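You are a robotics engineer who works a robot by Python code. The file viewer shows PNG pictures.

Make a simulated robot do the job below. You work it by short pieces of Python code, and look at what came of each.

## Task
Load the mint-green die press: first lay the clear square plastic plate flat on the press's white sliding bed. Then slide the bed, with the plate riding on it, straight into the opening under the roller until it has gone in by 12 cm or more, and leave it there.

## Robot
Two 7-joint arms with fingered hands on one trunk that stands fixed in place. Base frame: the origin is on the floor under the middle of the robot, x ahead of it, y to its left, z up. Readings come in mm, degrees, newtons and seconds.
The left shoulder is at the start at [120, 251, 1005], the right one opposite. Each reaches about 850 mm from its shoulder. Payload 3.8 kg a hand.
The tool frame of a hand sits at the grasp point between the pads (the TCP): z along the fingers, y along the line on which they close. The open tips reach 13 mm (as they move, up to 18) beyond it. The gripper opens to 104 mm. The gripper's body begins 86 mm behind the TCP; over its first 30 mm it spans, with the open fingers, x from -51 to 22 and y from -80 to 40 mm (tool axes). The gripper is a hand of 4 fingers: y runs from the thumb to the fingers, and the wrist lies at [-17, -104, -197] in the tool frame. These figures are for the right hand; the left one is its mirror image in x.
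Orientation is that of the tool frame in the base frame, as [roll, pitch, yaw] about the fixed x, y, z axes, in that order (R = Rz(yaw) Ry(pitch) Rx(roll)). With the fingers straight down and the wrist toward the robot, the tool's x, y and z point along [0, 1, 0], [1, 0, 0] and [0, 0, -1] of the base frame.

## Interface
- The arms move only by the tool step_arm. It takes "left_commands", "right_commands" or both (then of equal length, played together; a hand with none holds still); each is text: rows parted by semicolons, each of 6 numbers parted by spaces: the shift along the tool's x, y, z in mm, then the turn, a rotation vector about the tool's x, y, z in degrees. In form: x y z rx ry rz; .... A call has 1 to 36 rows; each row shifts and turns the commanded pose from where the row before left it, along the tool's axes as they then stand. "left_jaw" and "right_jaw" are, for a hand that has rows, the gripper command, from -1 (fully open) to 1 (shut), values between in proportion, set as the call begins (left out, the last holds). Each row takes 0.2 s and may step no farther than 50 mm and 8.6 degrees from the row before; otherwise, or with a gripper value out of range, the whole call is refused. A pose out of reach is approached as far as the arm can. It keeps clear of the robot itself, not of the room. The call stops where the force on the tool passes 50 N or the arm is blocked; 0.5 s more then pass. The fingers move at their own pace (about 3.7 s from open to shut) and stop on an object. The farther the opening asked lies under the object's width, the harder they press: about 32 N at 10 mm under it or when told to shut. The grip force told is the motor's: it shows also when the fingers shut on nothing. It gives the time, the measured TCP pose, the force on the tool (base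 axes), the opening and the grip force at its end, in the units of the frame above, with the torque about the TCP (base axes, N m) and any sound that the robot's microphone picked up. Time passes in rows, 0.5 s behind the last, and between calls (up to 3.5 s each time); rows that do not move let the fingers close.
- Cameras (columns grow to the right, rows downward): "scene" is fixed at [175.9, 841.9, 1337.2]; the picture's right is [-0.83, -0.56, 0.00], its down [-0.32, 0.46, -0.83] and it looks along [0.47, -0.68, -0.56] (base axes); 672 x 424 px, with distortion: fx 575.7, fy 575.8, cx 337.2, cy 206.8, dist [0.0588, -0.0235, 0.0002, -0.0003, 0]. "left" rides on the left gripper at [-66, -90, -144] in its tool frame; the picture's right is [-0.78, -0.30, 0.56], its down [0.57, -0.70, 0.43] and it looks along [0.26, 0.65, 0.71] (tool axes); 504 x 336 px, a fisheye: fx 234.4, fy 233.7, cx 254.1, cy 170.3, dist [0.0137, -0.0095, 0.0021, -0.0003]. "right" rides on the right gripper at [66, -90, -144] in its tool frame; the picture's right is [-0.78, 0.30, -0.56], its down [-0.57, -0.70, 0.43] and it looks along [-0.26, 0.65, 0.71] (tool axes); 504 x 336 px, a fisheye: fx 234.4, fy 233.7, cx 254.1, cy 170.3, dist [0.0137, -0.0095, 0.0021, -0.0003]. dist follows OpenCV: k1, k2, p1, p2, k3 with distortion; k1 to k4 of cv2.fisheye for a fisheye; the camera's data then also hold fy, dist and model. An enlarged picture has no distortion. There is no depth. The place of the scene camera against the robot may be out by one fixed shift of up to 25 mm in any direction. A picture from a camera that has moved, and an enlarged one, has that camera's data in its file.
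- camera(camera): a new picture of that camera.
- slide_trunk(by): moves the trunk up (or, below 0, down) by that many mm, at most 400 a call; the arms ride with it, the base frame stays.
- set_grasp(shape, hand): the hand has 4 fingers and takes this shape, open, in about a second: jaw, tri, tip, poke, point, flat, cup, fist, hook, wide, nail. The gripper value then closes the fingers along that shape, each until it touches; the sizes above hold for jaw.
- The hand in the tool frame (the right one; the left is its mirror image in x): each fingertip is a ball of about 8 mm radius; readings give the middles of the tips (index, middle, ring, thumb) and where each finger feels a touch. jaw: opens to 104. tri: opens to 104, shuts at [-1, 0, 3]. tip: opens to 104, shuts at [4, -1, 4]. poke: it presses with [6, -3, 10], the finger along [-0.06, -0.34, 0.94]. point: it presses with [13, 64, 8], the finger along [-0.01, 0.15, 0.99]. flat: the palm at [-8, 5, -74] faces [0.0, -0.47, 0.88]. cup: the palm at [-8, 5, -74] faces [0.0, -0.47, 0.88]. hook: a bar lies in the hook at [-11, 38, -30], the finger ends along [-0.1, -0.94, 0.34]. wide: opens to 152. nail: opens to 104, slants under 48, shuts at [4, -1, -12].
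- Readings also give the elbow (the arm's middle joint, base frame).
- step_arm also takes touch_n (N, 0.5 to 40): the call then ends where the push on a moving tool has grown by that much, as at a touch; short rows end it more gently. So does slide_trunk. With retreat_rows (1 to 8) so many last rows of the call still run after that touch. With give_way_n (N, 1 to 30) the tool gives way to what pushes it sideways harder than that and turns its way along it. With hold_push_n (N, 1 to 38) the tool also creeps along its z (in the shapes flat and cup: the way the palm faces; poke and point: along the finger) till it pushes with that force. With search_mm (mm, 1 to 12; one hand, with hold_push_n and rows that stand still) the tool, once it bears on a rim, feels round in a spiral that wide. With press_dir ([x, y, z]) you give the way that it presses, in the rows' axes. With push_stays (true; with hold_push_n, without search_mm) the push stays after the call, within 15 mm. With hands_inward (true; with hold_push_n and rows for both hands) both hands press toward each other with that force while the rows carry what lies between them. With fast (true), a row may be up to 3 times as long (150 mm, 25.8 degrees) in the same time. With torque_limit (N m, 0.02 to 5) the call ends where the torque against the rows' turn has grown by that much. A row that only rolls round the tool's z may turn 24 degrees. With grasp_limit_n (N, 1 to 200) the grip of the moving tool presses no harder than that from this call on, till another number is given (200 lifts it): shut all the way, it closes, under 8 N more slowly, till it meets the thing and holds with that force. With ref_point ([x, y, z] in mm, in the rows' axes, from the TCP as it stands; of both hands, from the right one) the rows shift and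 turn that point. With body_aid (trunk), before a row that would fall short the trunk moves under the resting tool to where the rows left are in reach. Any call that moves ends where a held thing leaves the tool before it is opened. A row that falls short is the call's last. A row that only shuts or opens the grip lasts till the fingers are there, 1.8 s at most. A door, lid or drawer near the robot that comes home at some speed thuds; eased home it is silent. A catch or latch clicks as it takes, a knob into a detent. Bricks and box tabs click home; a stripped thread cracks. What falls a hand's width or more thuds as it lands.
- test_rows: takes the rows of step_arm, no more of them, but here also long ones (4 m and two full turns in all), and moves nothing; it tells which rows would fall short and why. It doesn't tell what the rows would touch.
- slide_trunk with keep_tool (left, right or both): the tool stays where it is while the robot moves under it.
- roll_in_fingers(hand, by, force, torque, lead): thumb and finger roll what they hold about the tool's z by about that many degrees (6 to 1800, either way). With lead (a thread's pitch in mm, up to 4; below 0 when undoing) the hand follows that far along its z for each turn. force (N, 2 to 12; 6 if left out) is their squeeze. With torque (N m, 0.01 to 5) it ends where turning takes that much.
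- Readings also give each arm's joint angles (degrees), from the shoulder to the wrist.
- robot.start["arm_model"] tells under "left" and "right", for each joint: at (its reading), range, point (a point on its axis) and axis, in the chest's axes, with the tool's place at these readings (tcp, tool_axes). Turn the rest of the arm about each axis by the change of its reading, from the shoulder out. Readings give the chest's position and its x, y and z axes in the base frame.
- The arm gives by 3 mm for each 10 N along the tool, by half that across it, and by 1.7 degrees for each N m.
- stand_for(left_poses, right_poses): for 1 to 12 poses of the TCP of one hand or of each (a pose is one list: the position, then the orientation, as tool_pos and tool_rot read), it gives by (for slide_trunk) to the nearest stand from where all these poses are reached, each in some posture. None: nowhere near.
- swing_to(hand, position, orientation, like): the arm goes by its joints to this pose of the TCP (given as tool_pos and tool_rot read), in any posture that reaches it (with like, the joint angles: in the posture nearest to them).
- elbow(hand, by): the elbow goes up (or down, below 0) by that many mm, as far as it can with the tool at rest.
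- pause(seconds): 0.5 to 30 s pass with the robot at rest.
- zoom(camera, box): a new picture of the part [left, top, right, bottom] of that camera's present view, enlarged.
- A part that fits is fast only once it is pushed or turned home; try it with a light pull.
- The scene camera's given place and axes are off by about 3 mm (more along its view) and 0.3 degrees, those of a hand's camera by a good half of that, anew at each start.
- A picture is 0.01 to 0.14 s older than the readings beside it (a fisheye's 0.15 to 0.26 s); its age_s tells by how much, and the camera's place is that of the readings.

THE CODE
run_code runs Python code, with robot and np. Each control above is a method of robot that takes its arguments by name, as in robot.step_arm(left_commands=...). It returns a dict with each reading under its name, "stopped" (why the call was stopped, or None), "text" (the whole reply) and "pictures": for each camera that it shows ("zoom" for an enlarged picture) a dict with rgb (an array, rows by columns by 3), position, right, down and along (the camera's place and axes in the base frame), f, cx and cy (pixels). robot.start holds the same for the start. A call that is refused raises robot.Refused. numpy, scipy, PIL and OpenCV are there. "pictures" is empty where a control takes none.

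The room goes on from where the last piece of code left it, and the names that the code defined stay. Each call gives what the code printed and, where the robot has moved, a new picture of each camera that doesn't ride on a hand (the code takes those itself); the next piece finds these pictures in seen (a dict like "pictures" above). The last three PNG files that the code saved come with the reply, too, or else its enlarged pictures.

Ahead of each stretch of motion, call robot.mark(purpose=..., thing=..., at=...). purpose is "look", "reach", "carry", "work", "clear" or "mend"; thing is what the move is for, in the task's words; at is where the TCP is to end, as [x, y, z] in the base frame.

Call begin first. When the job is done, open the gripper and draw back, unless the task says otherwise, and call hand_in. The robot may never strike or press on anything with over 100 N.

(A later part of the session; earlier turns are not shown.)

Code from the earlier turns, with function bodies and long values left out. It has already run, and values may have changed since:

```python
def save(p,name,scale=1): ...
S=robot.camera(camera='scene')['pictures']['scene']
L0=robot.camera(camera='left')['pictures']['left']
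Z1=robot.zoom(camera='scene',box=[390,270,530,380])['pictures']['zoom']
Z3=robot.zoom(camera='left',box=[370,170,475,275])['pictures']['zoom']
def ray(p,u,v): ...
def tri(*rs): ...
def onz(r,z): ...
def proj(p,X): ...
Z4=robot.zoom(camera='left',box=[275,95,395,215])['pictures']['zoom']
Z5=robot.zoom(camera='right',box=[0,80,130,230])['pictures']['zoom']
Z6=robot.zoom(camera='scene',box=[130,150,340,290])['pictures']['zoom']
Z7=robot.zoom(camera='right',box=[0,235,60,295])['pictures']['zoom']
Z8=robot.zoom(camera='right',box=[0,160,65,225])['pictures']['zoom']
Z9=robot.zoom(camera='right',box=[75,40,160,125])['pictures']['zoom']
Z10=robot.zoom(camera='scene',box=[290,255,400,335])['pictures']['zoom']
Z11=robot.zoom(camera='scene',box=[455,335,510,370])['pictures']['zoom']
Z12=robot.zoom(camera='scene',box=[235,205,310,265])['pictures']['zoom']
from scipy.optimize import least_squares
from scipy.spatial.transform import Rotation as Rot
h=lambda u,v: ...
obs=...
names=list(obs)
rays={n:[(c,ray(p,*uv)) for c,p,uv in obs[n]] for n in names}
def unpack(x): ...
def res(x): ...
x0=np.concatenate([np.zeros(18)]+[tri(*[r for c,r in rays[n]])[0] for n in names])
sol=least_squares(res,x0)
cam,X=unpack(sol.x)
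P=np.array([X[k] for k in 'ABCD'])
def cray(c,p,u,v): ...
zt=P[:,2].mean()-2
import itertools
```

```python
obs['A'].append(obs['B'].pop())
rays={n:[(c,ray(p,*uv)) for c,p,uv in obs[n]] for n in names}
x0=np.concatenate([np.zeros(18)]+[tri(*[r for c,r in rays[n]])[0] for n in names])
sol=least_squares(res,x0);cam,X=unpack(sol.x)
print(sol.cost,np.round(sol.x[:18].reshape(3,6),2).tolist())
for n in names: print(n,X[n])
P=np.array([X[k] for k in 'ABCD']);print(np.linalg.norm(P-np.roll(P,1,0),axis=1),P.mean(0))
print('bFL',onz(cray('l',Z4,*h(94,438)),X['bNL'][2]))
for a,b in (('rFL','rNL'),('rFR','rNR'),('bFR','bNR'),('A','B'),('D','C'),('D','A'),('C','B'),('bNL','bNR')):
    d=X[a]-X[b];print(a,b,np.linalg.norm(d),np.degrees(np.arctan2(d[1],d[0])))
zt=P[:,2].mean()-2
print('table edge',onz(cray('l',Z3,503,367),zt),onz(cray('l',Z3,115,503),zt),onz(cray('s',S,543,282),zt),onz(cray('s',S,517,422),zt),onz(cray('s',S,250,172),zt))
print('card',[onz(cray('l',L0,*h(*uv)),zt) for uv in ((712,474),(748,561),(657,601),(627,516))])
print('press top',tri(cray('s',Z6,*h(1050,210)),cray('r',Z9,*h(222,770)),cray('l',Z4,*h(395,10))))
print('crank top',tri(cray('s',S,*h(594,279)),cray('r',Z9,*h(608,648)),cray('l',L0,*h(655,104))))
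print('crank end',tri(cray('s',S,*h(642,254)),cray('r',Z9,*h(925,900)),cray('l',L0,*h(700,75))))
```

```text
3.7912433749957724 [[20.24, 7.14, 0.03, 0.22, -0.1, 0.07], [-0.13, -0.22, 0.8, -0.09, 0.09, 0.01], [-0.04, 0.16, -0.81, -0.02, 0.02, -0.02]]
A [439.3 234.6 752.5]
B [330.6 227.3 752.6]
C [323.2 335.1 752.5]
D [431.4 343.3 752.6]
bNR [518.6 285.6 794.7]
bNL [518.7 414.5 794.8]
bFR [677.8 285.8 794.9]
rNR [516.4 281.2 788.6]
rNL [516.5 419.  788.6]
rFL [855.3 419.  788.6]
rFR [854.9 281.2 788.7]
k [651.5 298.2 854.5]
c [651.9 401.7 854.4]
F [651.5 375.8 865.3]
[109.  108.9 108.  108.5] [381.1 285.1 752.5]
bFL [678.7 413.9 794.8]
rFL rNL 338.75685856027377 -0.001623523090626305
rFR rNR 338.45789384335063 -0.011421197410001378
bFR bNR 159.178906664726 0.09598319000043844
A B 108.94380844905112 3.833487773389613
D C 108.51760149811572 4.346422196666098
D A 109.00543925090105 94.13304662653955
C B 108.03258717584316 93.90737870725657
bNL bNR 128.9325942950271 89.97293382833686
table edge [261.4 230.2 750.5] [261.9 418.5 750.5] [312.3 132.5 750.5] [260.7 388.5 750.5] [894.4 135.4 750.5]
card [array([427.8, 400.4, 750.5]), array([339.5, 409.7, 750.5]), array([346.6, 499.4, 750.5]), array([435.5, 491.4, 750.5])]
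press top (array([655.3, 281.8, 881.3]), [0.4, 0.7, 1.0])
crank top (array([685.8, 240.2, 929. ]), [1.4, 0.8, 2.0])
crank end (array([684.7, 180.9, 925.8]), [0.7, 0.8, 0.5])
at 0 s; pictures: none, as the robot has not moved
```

```python
Za=robot.zoom(camera='scene',box=[300,110,480,225])['pictures']['zoom']
Zb=robot.zoom(camera='left',box=[235,235,310,310])['pictures']['zoom']
Zc=robot.zoom(camera='left',box=[190,115,265,190])['pictures']['zoom']
save(Za,'z1.png',2);save(Zb,'z2.png',1.5);save(Zc,'z3.png',1.5)
# plate thickness from the near corner
for uv in ((690,722),(690,755),(693,767)):
    o,d=cray('s',Z11,*h(*uv));t=((X['C']-o)[:2]@d[:2])/(d[:2]@d[:2]);print(o+t*d)
```

```text
[323.8 335.3 754.1]
[323.5 335.2 751.6]
[323.2 335.1 750.8]
at 0 s; pictures: z1.png, z2.png, z3.png
```

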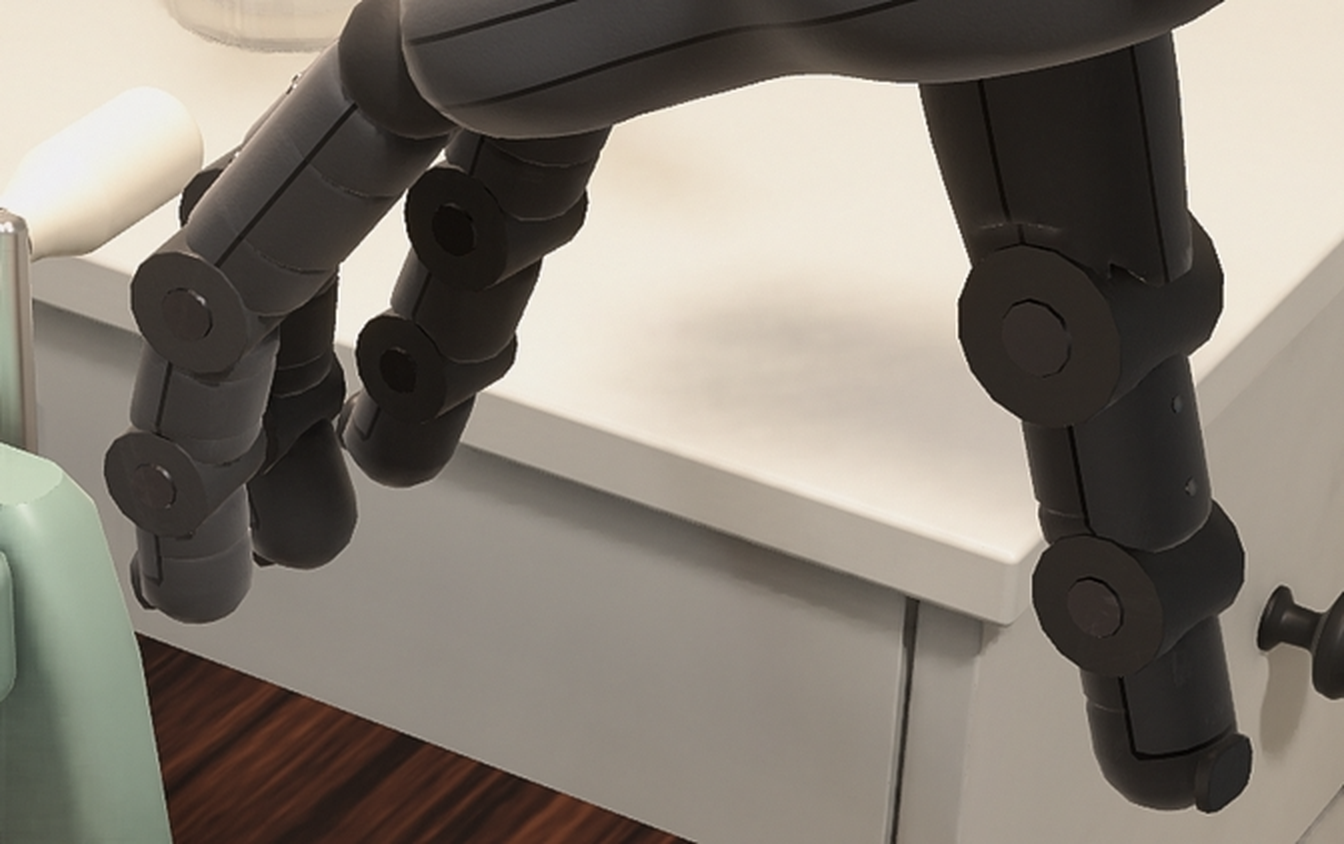

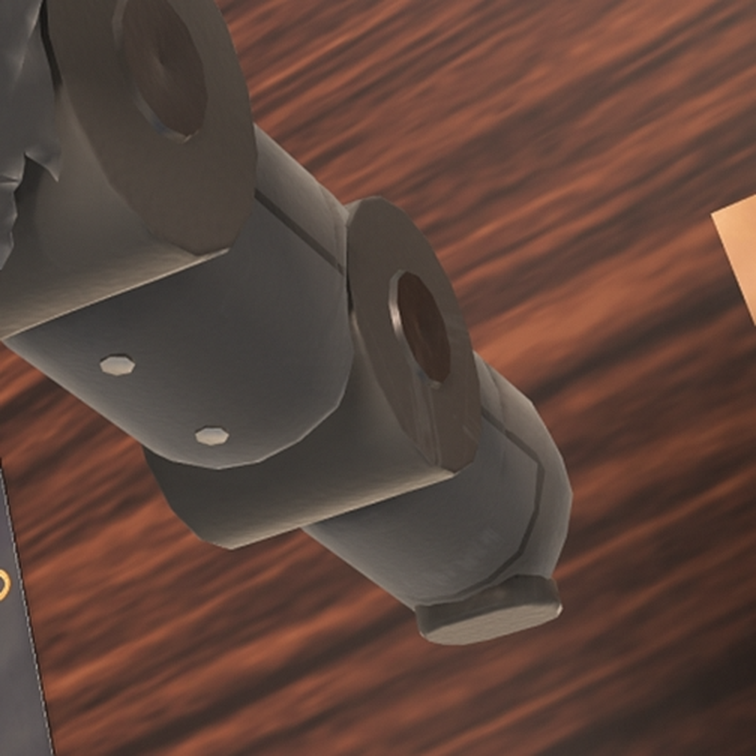

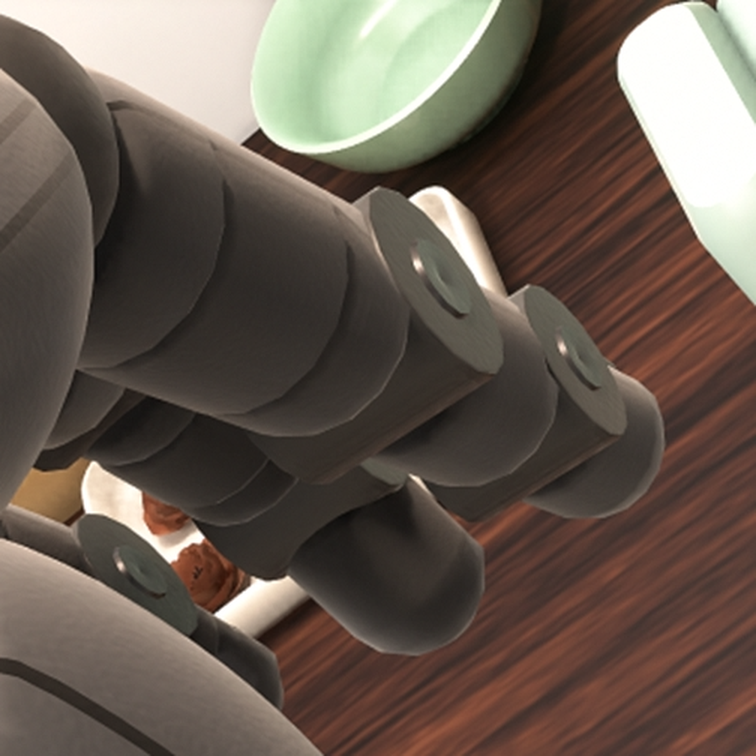

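```python
from scipy.spatial.transform import Slerp
def ony(r,y):
    o,d=r;return o+d*(y-o[1])/d[1]
def onx(r,x):
    o,d=r;return o+d*(x-o[0])/d[0]
print('right cheek foot',onz(cray('l',Z4,*h(647,315)),750.5),onz(cray('l',Z4,*h(666,290)),750.5),'at base top',onz(cray('l',Z4,*h(578,268)),785),onz(cray('l',Z4,*h(555,266)),785))
print('left cheek foot',onz(cray('l',Z4,*h(160,652)),750.5),onz(cray('l',Z4,*h(125,658)),750.5))
print('right cheek front',[ony(cray('s',Z6,*h(*uv)),255) for uv in ((1209,555),(1167,295),(1130,178),(1103,152))])
print('roof low edge',onx(cray('s',Z12,*h(600,355)),651.5),onx(cray('l',Z4,*h(240,262)),651.5))
# roller tangents
for r in (cray('s',Z12,*h(560,523)),cray('l',Z4,*h(260,297))):
    o,d=r;d2=d[[0,2]]/np.linalg.norm(d[[0,2]]);print('tangent at x=686',onx(r,686),np.degrees(np.arctan2(d2[1],d2[0])))
print('hub',onx(cray('r',Z9,*h(588,915)),686))
state=dict(robot.start)
def pose(hand='left'):
    return np.array(state[hand+'_tool_pos'],float),Rot.from_euler('xyz',state[hand+'_tool_rot'],degrees=True)
def E(*a): return Rot.from_euler('xyz',a,degrees=True)
def rows_from(poses,start=None):
    p,R=start or pose();out=[]
    for q,Q in poses:
        d=R.inv().apply(np.array(q)-p);w=np.degrees((R.inv()*Q).as_rotvec())
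        out.append(' '.join('%.3f'%v for v in (*d,*w)));p,R=np.array(q,float),Q
    return '; '.join(out)
def ease(n,k=0.7):
    t=np.arange(1,n+1)/n;return k*(3*t*t-2*t**3)+(1-k)*t
def bez(pts,s):
    pts=[np.array(p,float) for p in pts]
    while len(pts)>1: pts=[a*(1-s)+b*s for a,b in zip(pts,pts[1:])]
    return pts[0]
def path(q,Q,n,via=(),start=None,k=0.7):
    p,R=start or pose();sl=Slerp([0,1],Rot.concatenate([R,Q]))
    return [(bez([p,*via,q],s),sl(min(s,1))) for s in ease(n,k)]
def do(r,show=True):
    state.update({k:v for k,v in r.items() if k!='pictures'})
    if show: print('\n'.join(l for l in r['text'].split('\n') if not l.startswith(('right_','chest','trunk'))))
    return r
Rg=E(180,0,4)
p1=path([381,285,800],Rg,15,via=[[381,285,930]])
p2=path([381,285,762],Rg,1,start=p1[-1])
p3=path([582,350,807],E(180,0,0),8,via=[[381,285,860],[582,350,860]],start=p2[-1])
Rp=Rot.from_euler('y',-10,degrees=True)*E(180,0,90)
p4=path([435,363,785],Rp,8,via=[[560,350,900],[435,363,900]],start=p3[-1])
p5=path([585,363,785],Rp,3,start=p4[-1])
print(robot.test_rows(left_commands=rows_from(p1+p2+p3+p4+p5))['text'])
```

```text
right cheek foot [625.9 260.7 750.5] [629.4 252.  750.5] at base top [628.6 272.9 785. ] [634.1 276.8 785. ]
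left cheek foot [625.2 437.5 750.5] [631.2 448.5 750.5]
right cheek front [array([628.1, 255. , 768. ]), array([639.7, 255. , 846.8]), array([650.3, 255. , 878.2]), array([658.6, 255. , 883.1])]
roof low edge [651.5 360.9 847. ] [651.5 348.  846.9]
tangent at x=686 [686.  332.6 792.3] -48.04440654522364
tangent at x=686 [686.  346.2 793.8] -46.74979914135806
hub [686.  240.6 854.3]
left hand would fall short: row 31, 32 (row 31: joint 4 at its end (1 is at the shoulder); short by 20.0 mm and 6.0 degrees; another posture of the arm reaches the last pose; with body_aid the robot looks for a place from which the rows are in reach)
left fingertips at the last pose, as now bent (base frame): [[643.0, 350.0, 794.0], [644.0, 373.0, 793.0], [643.0, 397.0, 797.0], [525.0, 362.0, 775.0]]
at 0 s; pictures: scene
```

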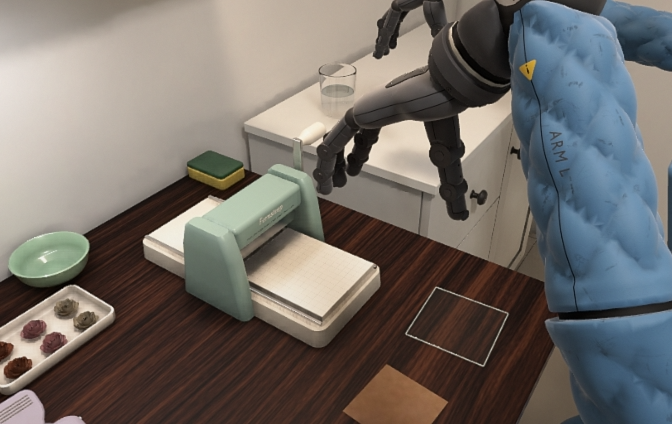

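```python
robot.mark(purpose='reach',thing='clear square plastic plate',at=[381,285,785])
do(robot.set_grasp(shape='wide',hand='left'))
p1=path([381,285,785],Rg,15,via=[[381,285,930]])
r=do(robot.step_arm(left_commands=rows_from(p1),left_jaw=-0.53))
L1=robot.camera(camera='left')['pictures']['left'];save(L1,'l.png',2)
Zs=robot.zoom(camera='scene',box=[370,240,560,390])['pictures']['zoom'];save(Zs,'z1.png',2)
```

```text
time: 0.9
left_tool_pos: [404.7, 439.5, 1045.3]
left_tool_rot: [-179.9, 0.0, 90.0]
left_contact_force: [-0.4, 0.4, -0.3]
left_wrist_torque: [-0.01, 0.01, 0.0]
left_gripper_width: 144.3
left_gripper_force: 0.1
left_shape: wide
left_fingertips: [[-15.0, 82.0, -12.9], [11.1, 83.0, -12.7], [37.1, 79.9, -12.5], [-0.4, -84.0, -13.4]]
left_joint angles: [30.8, 88.0, 39.4, 120.4, 97.5, -106.1, 30.5]
left_elbow: [139.8, 572.9, 1020.2]
time: 5.0
left_tool_pos: [382.6, 284.7, 786.2]
left_tool_rot: [180.0, 0.0, 4.0]
left_contact_force: [1.2, 0.9, 0.2]
left_wrist_torque: [0.03, 0.02, -0.01]
left_gripper_width: 116.1
left_gripper_force: 0.1
left_shape: wide
left_fingertips: [[-14.1, 65.3, -0.4], [10.4, 65.8, 1.2], [35.8, 64.6, -3.3], [0.5, -66.2, -2.3]]
left_joint angles: [20.3, 59.8, 7.2, 133.3, 100.5, -91.5, -40.3]
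left_elbow: [162.1, 531.7, 849.4]
left joints allow a turn about the tool's z of: [170.0, -30.0]
at 5 s; pictures: scene, l.png, z1.png
```

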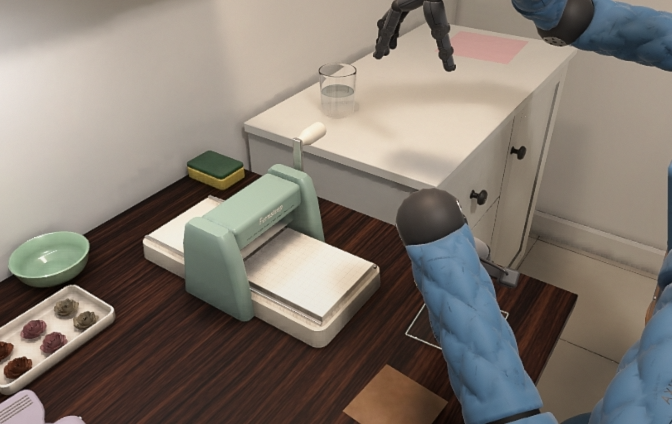

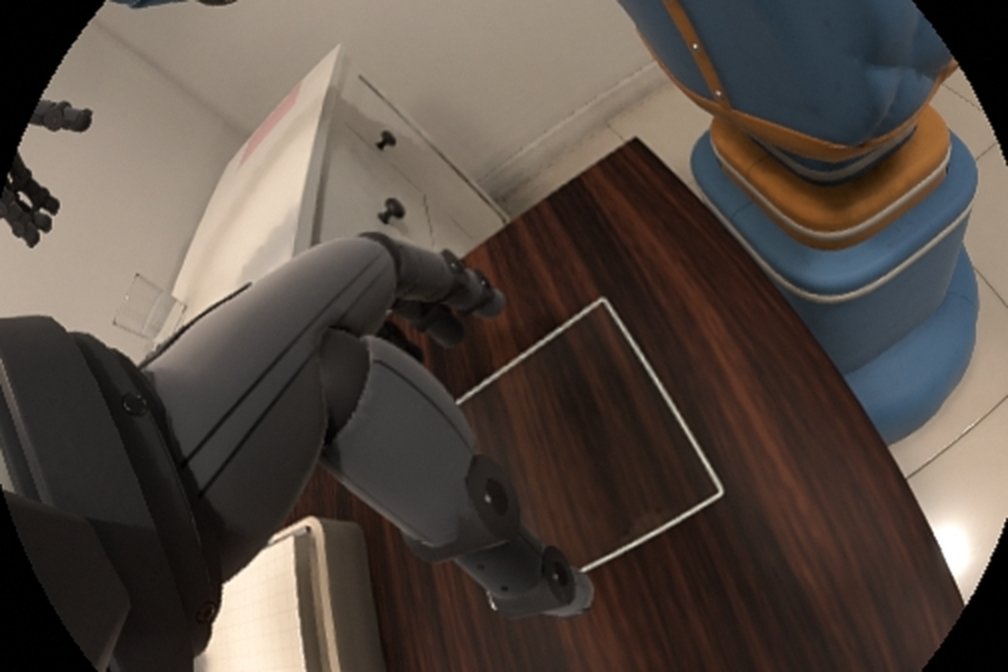

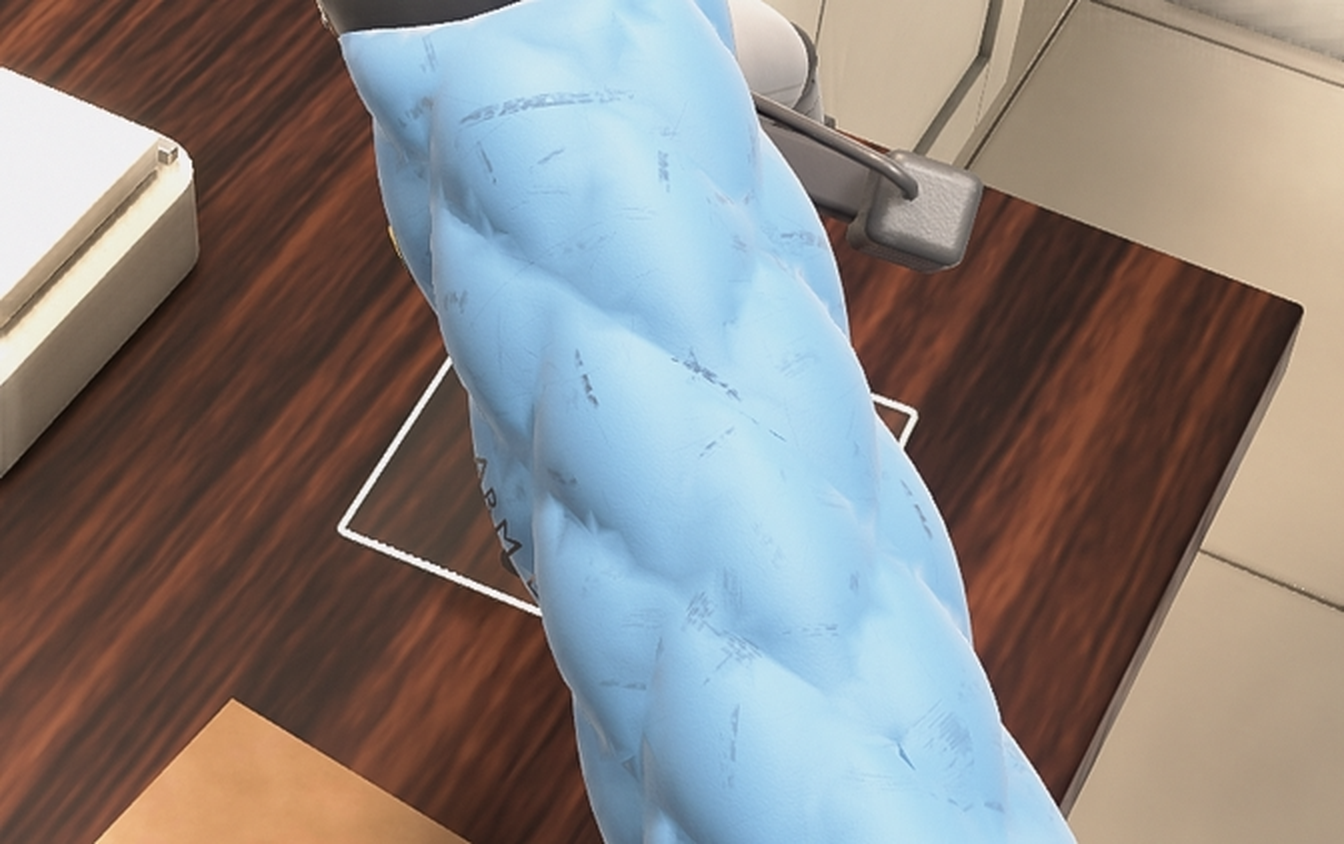

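```python
Zp=robot.zoom(camera='left',box=[220,135,375,290])['pictures']['zoom'];save(Zp,'z1.png',2)
print(onz(ray(L1,*h(604,297)),752.5),onz(ray(L1,*h(724,492)),752.5))
print(proj(Zp,P)*2+.5)
print(tri(ray(L1,*h(604,297)),cray('s',Z1,522,166)),tri(ray(L1,*h(724,492)),cray('s',Z1,427,368)))
T=np.array(state['left_fingertips'])
for rx,ry in ((0,0),(-1.3,0),(-1.3,2.5),(-1.2,3)):
    Q=Rg*E(rx,ry,0);print(rx,ry,Q.apply(T)[:,2],Q.apply(np.array(robot.start['left_fingertips']))[:,2])
```

```text
[330.1 223.8 752.5] [322.8 332.6 752.5]
[[  12.8  436. ]
 [ 475.1  105.9]
 [ 869.3  695.6]
 [ 168.  1065.6]]
(array([332. , 216.9, 743.4]), [0.9, 0.9]) (array([323.4, 331.8, 748.7]), [0.3, 0.3])
0 0 [ 0.4 -1.2  3.3  2.3] [-3.1 -4.   0.1 -0.6]
-1.3 0 [1.9 0.3 4.8 0.8] [-1.8 -2.6  1.4 -2. ]
-1.3 2.5 [1.3 0.7 6.3 0.8] [-2.3 -2.2  3.  -2. ]
-1.2 3 [1.  0.7 6.5 0.9] [-2.5 -2.2  3.2 -1.8]
at 5 s; pictures: z1.png
```

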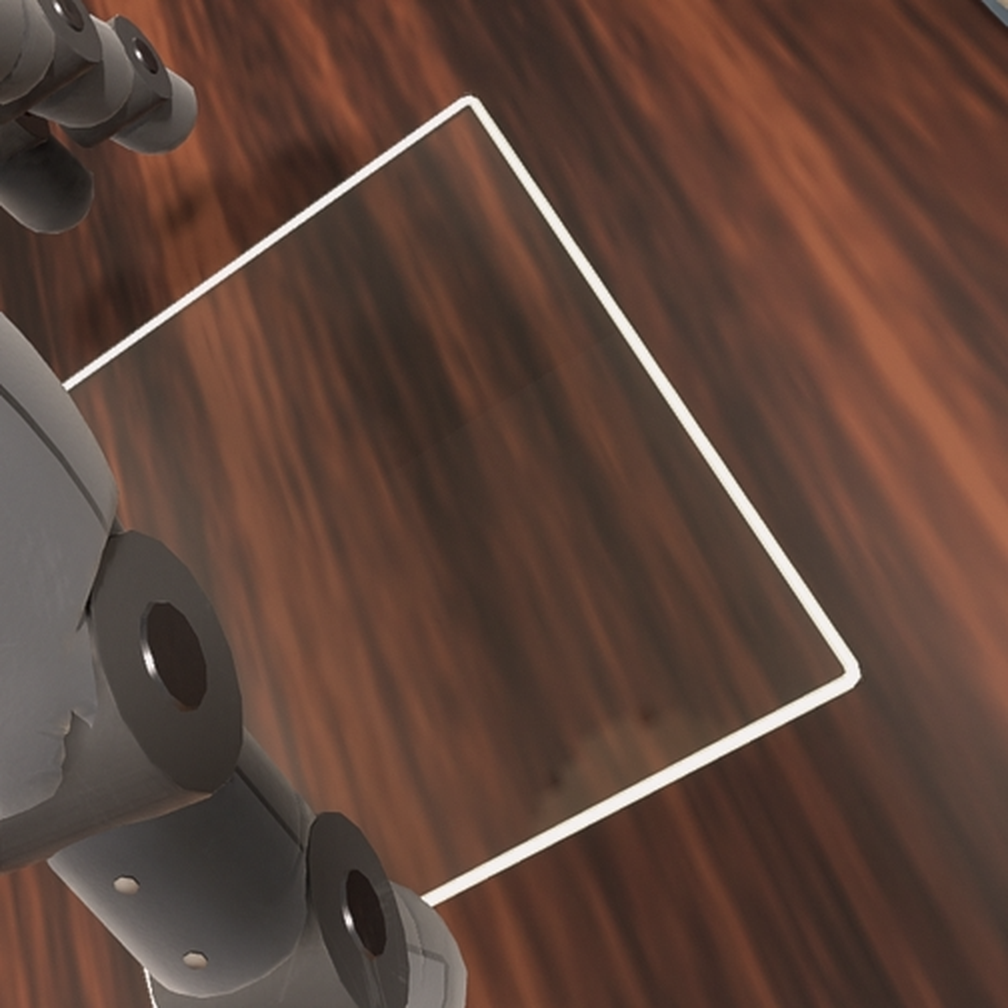

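```python
Rg2=Rg*E(-1.2,2.5,0)
robot.mark(purpose='reach',thing='clear square plastic plate',at=[381,283,757])
ps=path([381.3,283.3,765],Rg2,4,k=0.2)+[([381.3,283.3,z],Rg2) for z in np.arange(763.5,751,-1.5)]
r=do(robot.step_arm(left_commands=rows_from(ps),touch_n=3))
print(r['stopped'])
Zp=robot.zoom(camera='left',box=[190,115,390,315])['pictures']['zoom'];save(Zp,'z1.png',2)
```

```text
time: 7.8
left_tool_pos: [380.3, 284.6, 757.3]
left_tool_rot: [178.7, -2.4, 4.0]
left_contact_force: [0.4, 0.6, 2.6]
left_wrist_torque: [-0.03, 0.02, 0.01]
left_gripper_width: 116.2
left_gripper_force: 0.1
left_shape: wide
left_fingertips: [[-14.1, 65.3, -0.4], [11.4, 66.1, 0.4], [35.8, 64.6, -3.3], [0.5, -66.2, -2.3]]
left_touch: [-, [7.2, 69.2, 9.5], -, [0.5, -65.6, 4.5]]
left_joint angles: [12.1, 56.8, 10.5, 133.9, 95.9, -88.8, -45.9]
left_elbow: [140.2, 523.9, 832.1]
left joints allow a turn about the tool's z of: [180.0, -30.0]
stopped in row 11 (left hand): the force on the tool changed by as much as was asked; the commanded pose now lies on the row's line, as far along as the tool got
stopped in row 11 (left hand): the force on the tool changed by as much as was asked; the commanded pose now lies on the row's line, as far along as the tool got
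at 8 s; pictures: scene, z1.png
```

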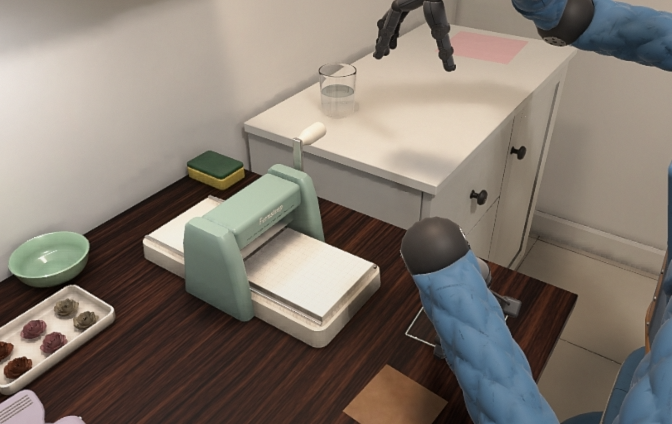

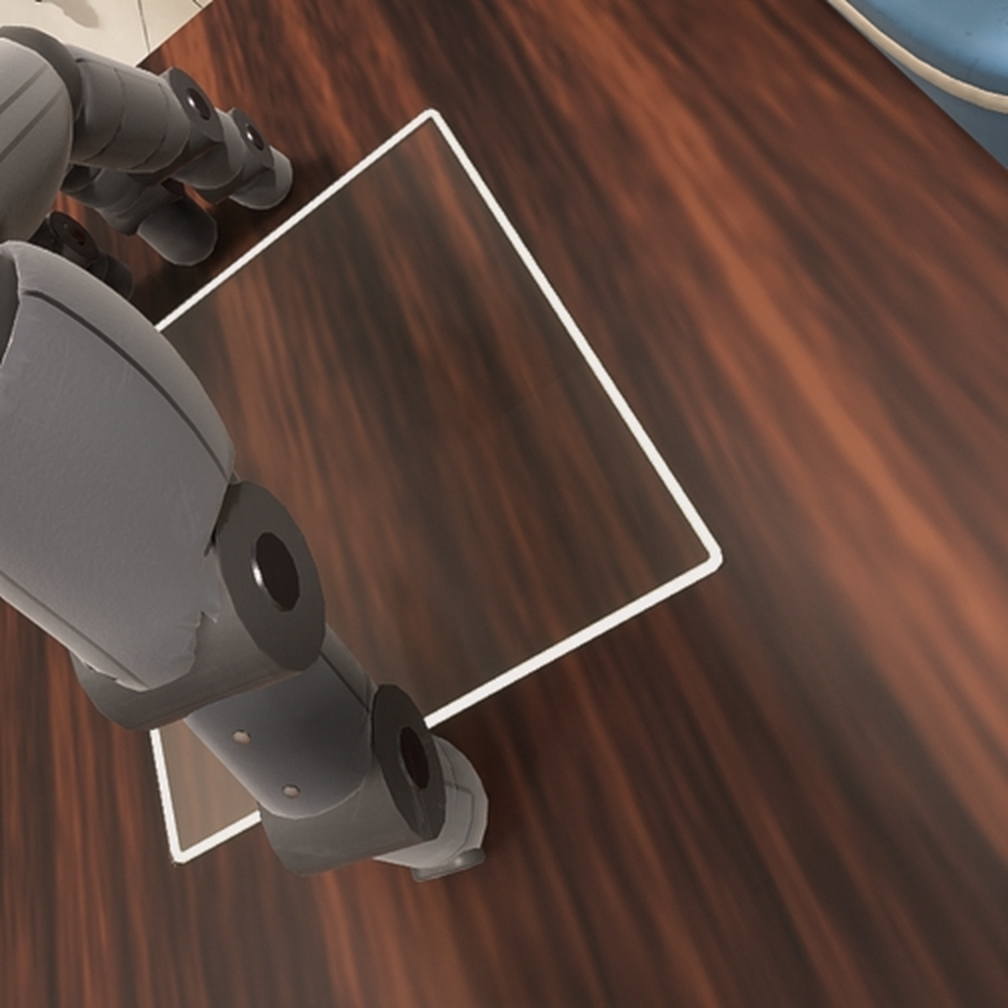

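```python
robot.mark(purpose='reach',thing='clear square plastic plate',at=[380,284,760])
still=lambda n:'; '.join(['0 0 0 0 0 0']*n)
r=do(robot.step_arm(left_commands=still(8),left_jaw=-0.2,grasp_limit_n=10,hold_push_n=5))
Zp=robot.zoom(camera='left',box=[190,115,390,315])['pictures']['zoom'];save(Zp,'z1.png',2)
Zr=robot.zoom(camera='right',box=[0,225,50,285])['pictures']['zoom'];save(Zr,'z2.png',2)
p,R=pose();print(p+R.apply(np.array(state['left_fingertips'])))
```

```text
time: 11.8
left_tool_pos: [380.3, 283.5, 760.1]
left_tool_rot: [178.6, -2.4, 4.0]
left_contact_force: [1.2, -2.4, 6.2]
left_mean force: [-0.08, -1.78, 5.9]
left_wrist_torque: [-0.13, -0.03, 0.05]
left_gripper_width: 110.7
left_gripper_force: 4.9
left_shape: wide
left_fingertips: [[-11.5, 48.7, 4.2], [11.2, 51.4, 3.9], [33.1, 44.7, -0.1], [-0.2, -63.2, -0.9]]
left_touch: [[-15.0, 48.1, 10.0], [5.9, 52.9, 12.7], -, [-0.4, -62.2, 5.7]]
left_joint angles: [12.4, 57.0, 10.7, 134.2, 96.4, -88.8, -45.5]
left_elbow: [140.1, 524.3, 835.7]
left joints allow a turn about the tool's z of: [180.0, -30.0]
[[372.4 234.  756.6]
 [395.2 232.9 757.9]
 [416.4 241.2 762.7]
 [375.7 346.5 759.4]]
at 12 s; pictures: scene, z1.png, z2.png
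```

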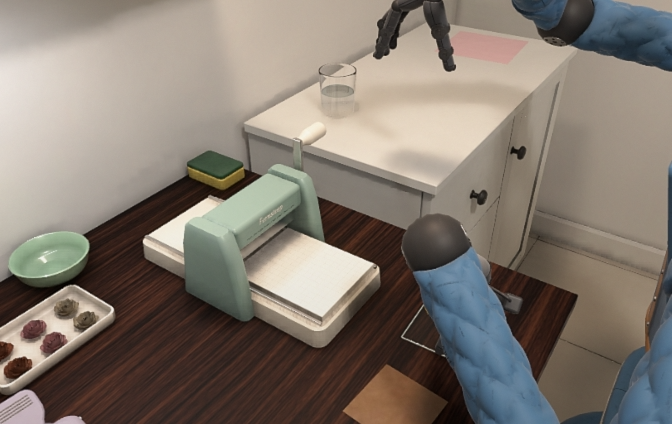

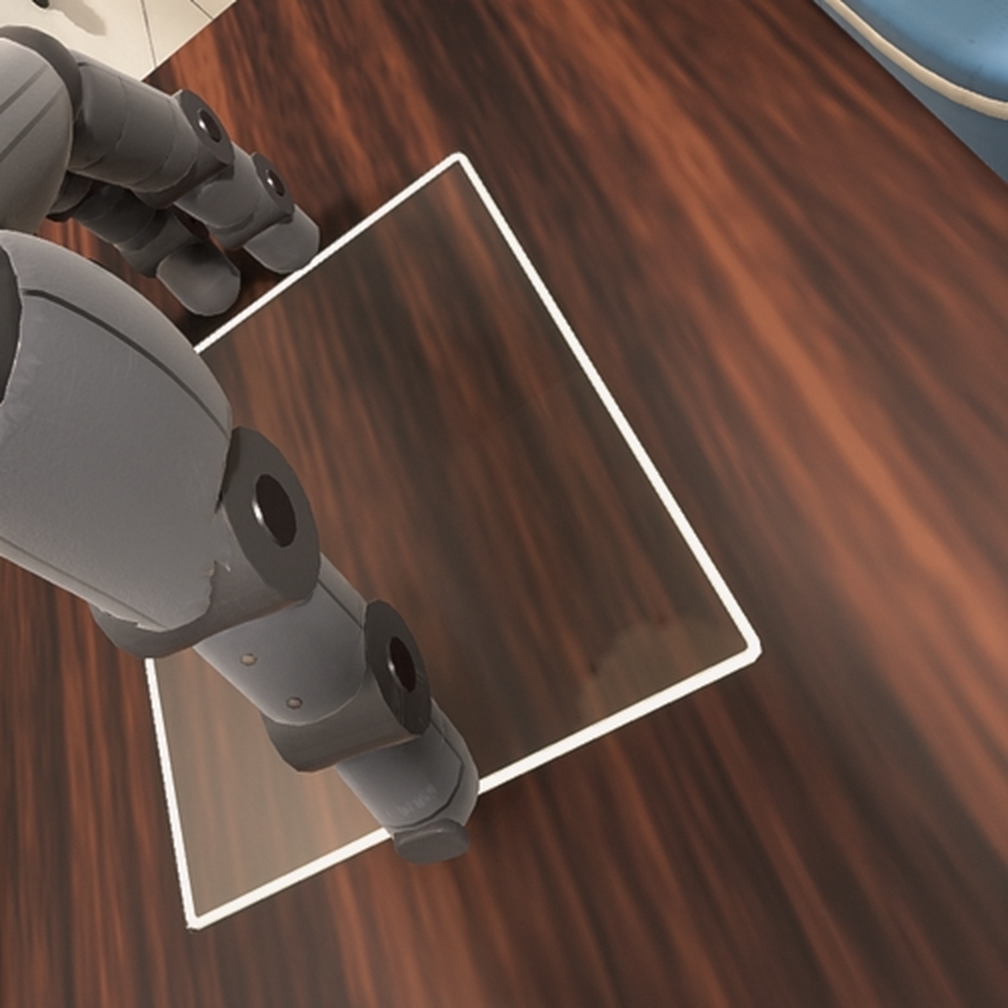

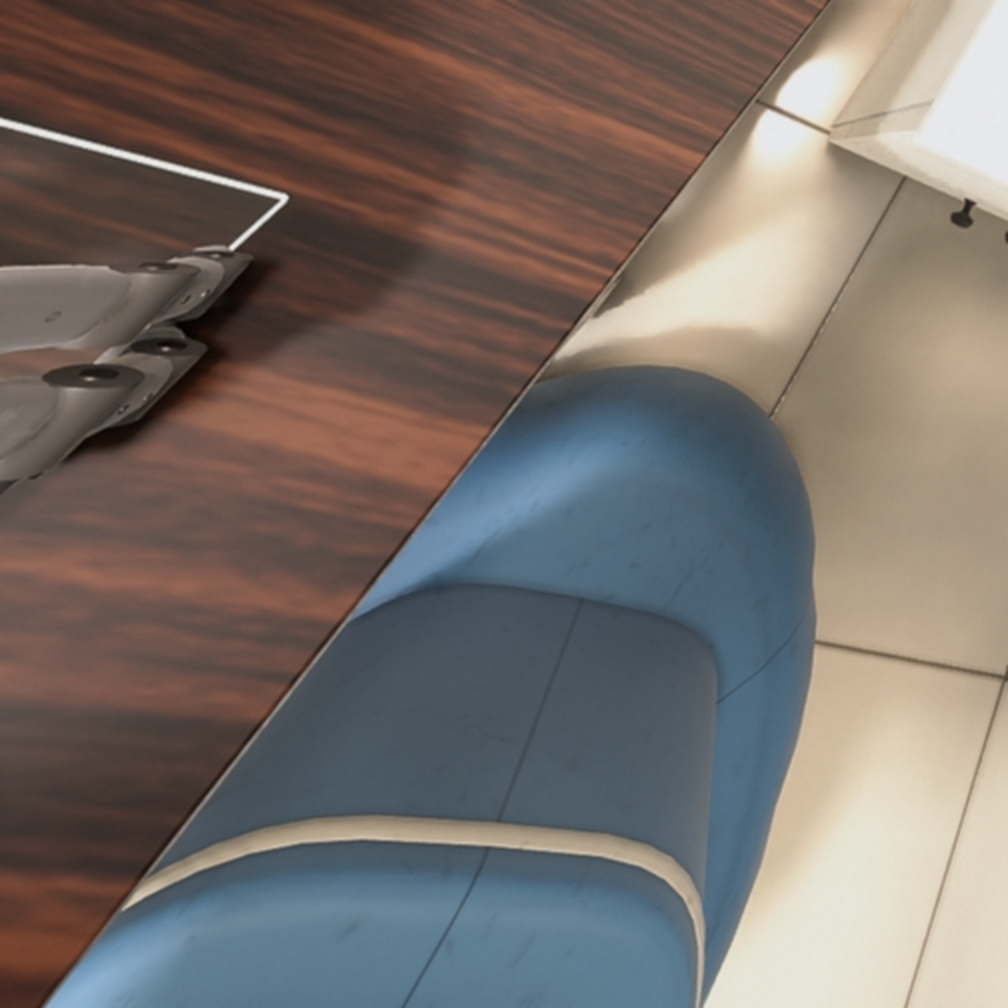

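```python
C2=np.array([onz(ray(Zp,*h(*uv)),752.5) for uv in ((460,151),(764,655),(190,931))]);print(C2,np.linalg.norm(np.diff(C2,axis=0),axis=1))
Za2=robot.zoom(camera='scene',box=[395,315,475,365])['pictures']['zoom'];save(Za2,'z1.png',2)
Zb2=robot.zoom(camera='left',box=[245,255,310,320])['pictures']['zoom'];save(Zb2,'z2.png',1.5)
Zc2=robot.zoom(camera='left',box=[205,130,270,195])['pictures']['zoom'];save(Zc2,'z3.png',1.5)
T=np.array(state['left_fingertips']);W=p+R.apply(T)
print(proj(Zb2,W[3])*1.5,proj(Zc2,W[:3])*1.5)
print(state['left_touch'])
```

```text
[[331.1 235.9 752.5]
 [325.9 344.3 752.5]
 [434.2 349.3 752.5]] [108.5 108.5]
[[453.3 424.5]] [[570.3 443.5]
 [343.7 579.1]
 [130.4 771.3]]
[[-15.0, 48.1, 10.0], [5.9, 52.9, 12.7], None, [-0.4, -62.2, 5.7]]
at 12 s; pictures: z1.png, z2.png, z3.png
```

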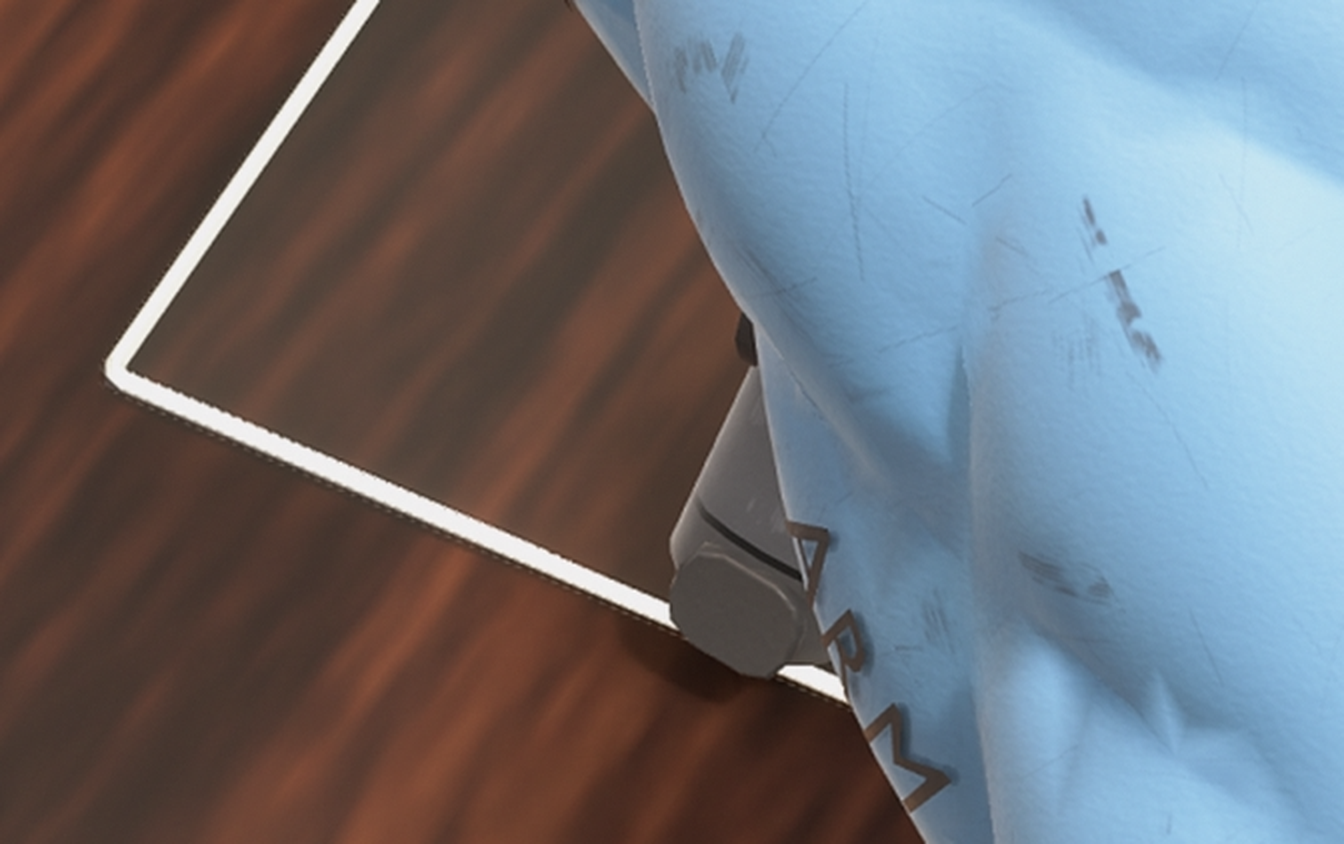

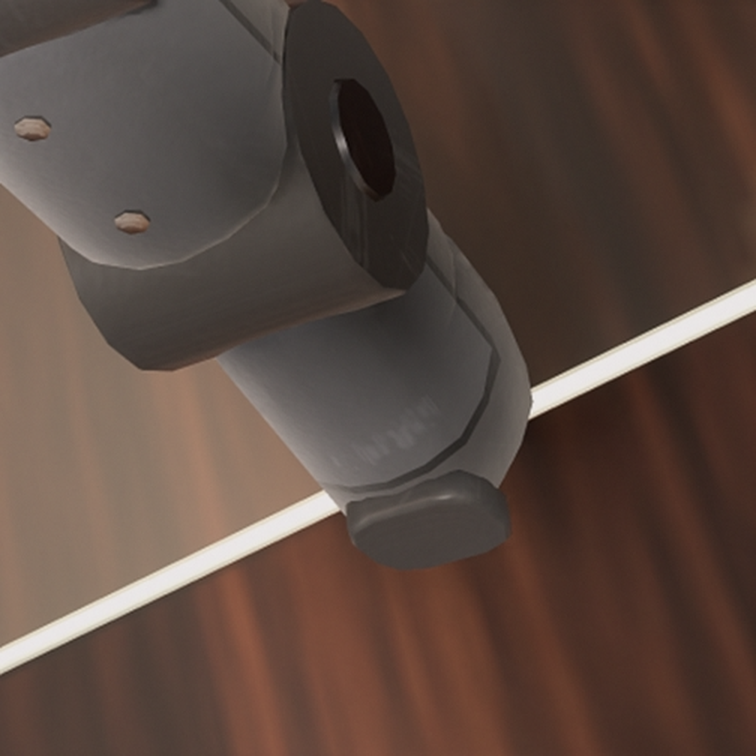

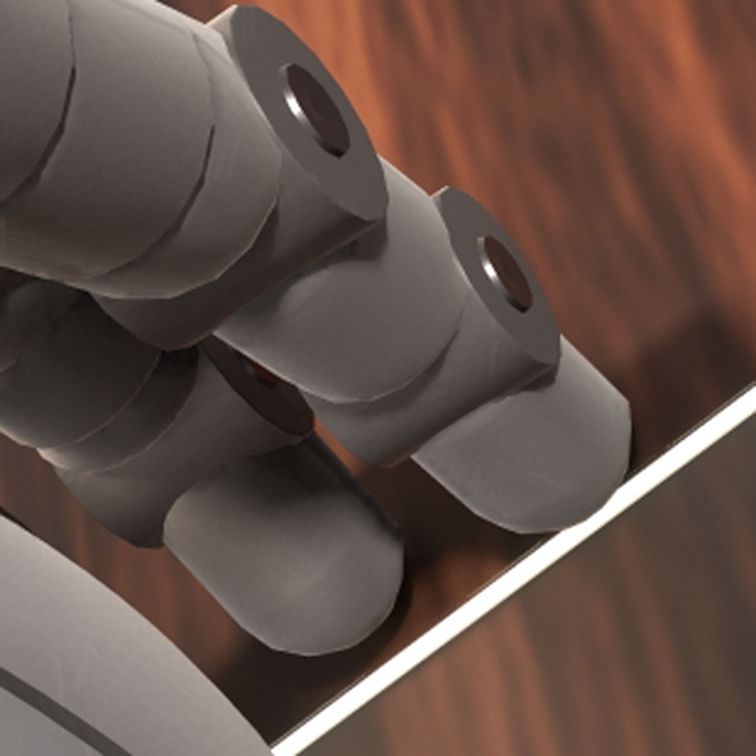

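```python
from scipy.ndimage import map_coordinates
def profile(p,a,b,ctr,fr,corr=None):
    a=np.array(a);b=np.array(b);e=(b-a)/np.linalg.norm(b-a);n=np.array([e[1],-e[0],0])
    if n@(a-ctr)<0:n=-n
    s=np.arange(-7,7,0.05);out=[]
    for f in fr:
        pts=a+(b-a)*f+s[:,None]*n
        q=pts
        if corr: q=p['position']+cam[corr][1].inv().apply(pts-p['position']-cam[corr][0])
        uv=proj(p,q);g=map_coordinates(p['rgb'][:,:,2].astype(float),[uv[:,1],uv[:,0]],order=1)
        m=g>(g.max()+np.median(g))/2
        v=np.array(p['position'])+(cam[corr][0] if corr else 0)-pts[len(s)//2]
        out.append((s[m].min(),s[m].max(),s[m].max()-s[m].min(),v@n/v[2]))
    return np.round(np.median(out,0),2).tolist()
ctr=(C2[0]+C2[2])/2;A2=C2[0]+C2[2]-C2[1]
print('inner, outer, width, tan')
print(profile(Zb2,C2[1],C2[2],ctr,np.linspace(.3,.38,9)))
print(profile(Zp,C2[0],C2[1],ctr,np.linspace(.3,.9,19)))
print(profile(Zc2,C2[0],A2,ctr,np.linspace(.45,.58,9)))
print(profile(Zp,C2[2],A2,ctr,np.linspace(.05,.3,9)))
print(profile(Za2,C2[1],C2[2],ctr,np.linspace(.6,.95,19),'s'))
Zd=robot.zoom(camera='left',box=[218,290,243,310])['pictures']['zoom'];save(Zd,'z1.png',2);print(Zd['f'])
Ze=robot.zoom(camera='left',box=[270,138,294,156])['pictures']['zoom'];save(Ze,'z2.png',2);print(Ze['f'])
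```

```text
inner, outer, width, tan
[-1.35, 0.2, 1.55, 0.19]
[-1.15, 0.45, 1.6, 0.16]
[-1.4, 0.65, 2.05, -0.93]
[-1.5, 0.55, 2.05, -0.9]
[0.6, 2.7, 2.1, 0.87]
1880.1
1880.1
at 12 s; pictures: z1.png, z2.png
```

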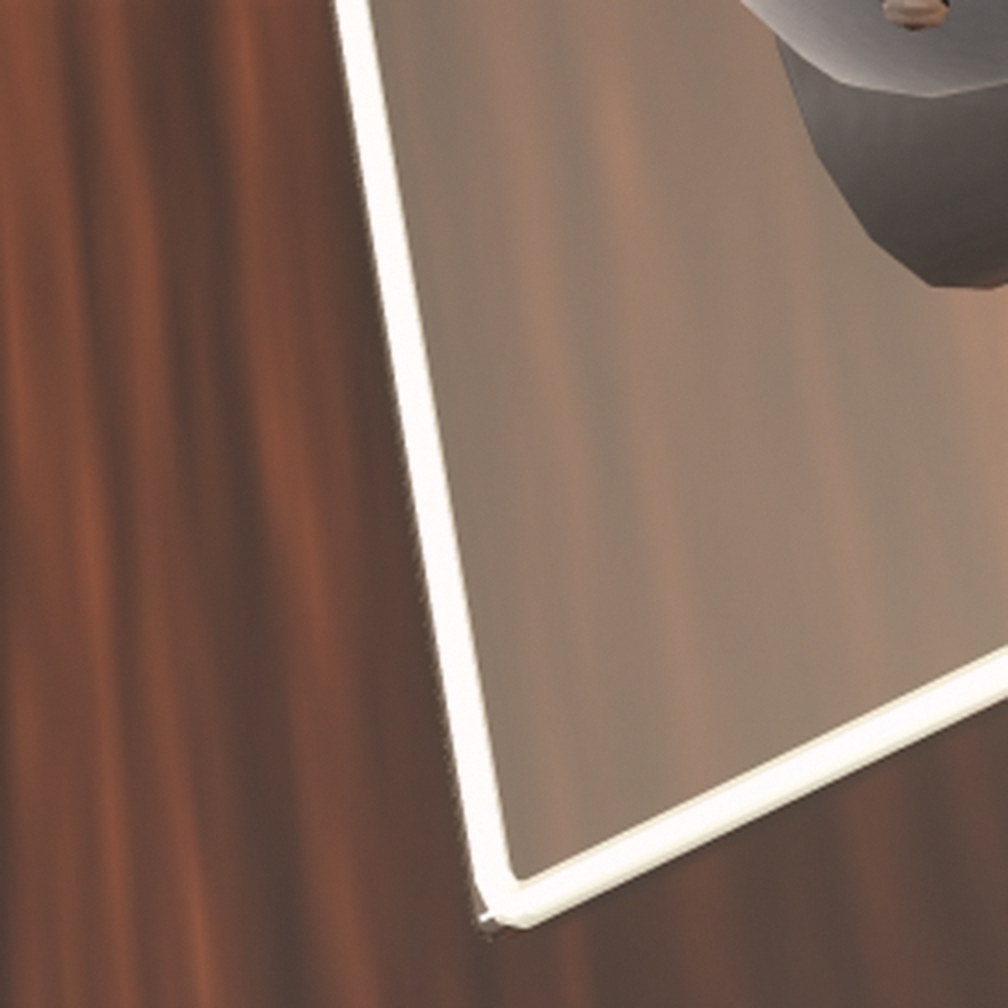

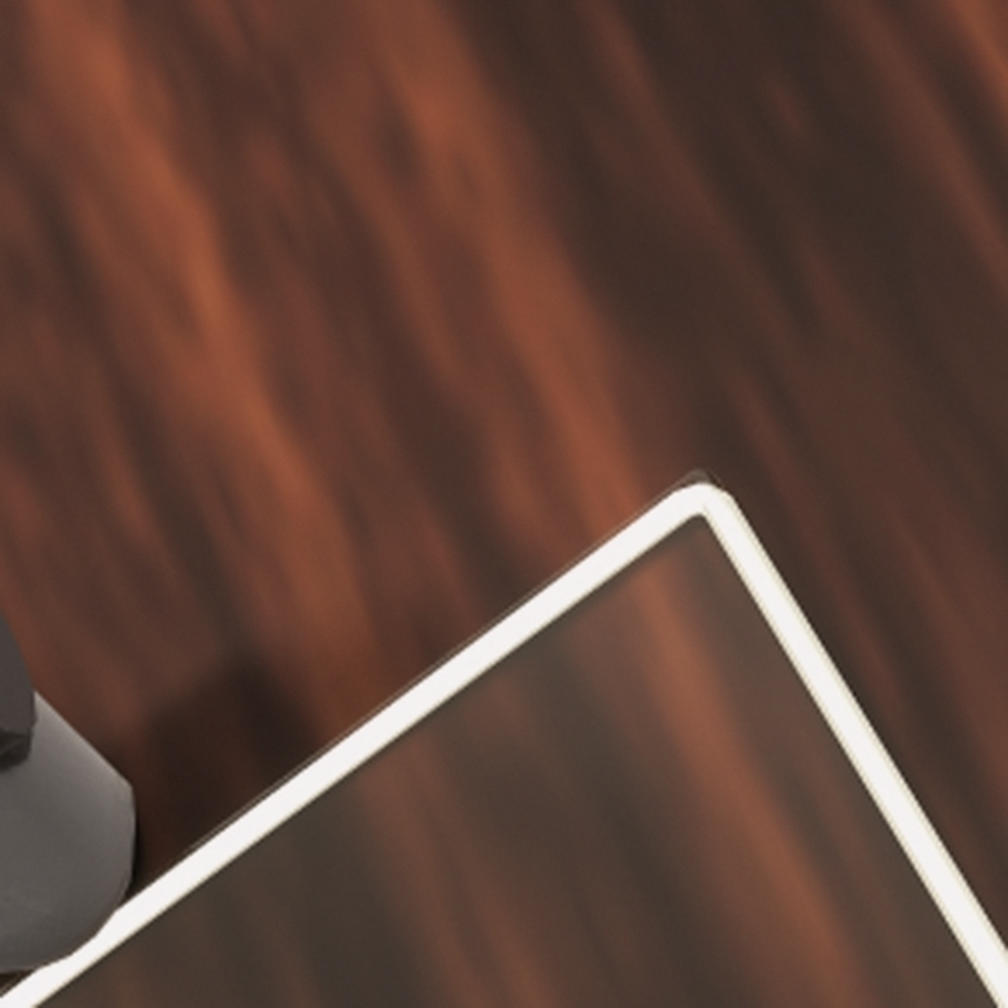

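```python
def PD(th,psi=0): return Rot.from_euler('y',th,degrees=True)*Rot.from_euler('z',psi,degrees=True)*Rot.from_euler('y',-90,degrees=True)*E(180,0,90)
def L(p,R): return [float(v) for v in (*p,*R.as_euler('xyz',degrees=True))]
print({k:state[k] for k in ('chest position','trunk travel left (down, up)')})
drag=[L([402,292,762],Rg2),L([296,292,762],Rg2)]
push=[L([435,363,785],PD(80)),L([590,363,785],PD(80))]
for th in (0,15,30):
  for psi in (0,-25):
    ps=drag+[L([205,292,751],PD(th,psi)),L([240,292,751],PD(th,psi)),L([500,350,850],PD(38,psi)),L([495,350,790],PD(40,psi))]+push
    r=robot.stand_for(left_poses=ps);print(th,psi,r['text'])
Zt=robot.zoom(camera='scene',box=[500,270,672,424])['pictures']['zoom'];save(Zt,'z1.png',2)
L2=robot.camera(camera='left')['pictures']['left'];save(L2,'l.png',2)
```

```text
{'chest position': [104.5, 1.2, 1009.6], 'trunk travel left (down, up)': [-160.0, 596.0]}
0 0 by: 100.0
0 -25 by: 100.0
15 0 by: 100.0
15 -25 by: 100.0
30 0 by: 100.0
30 -25 by: 100.0
at 12 s; pictures: scene, z1.png, l.png
```

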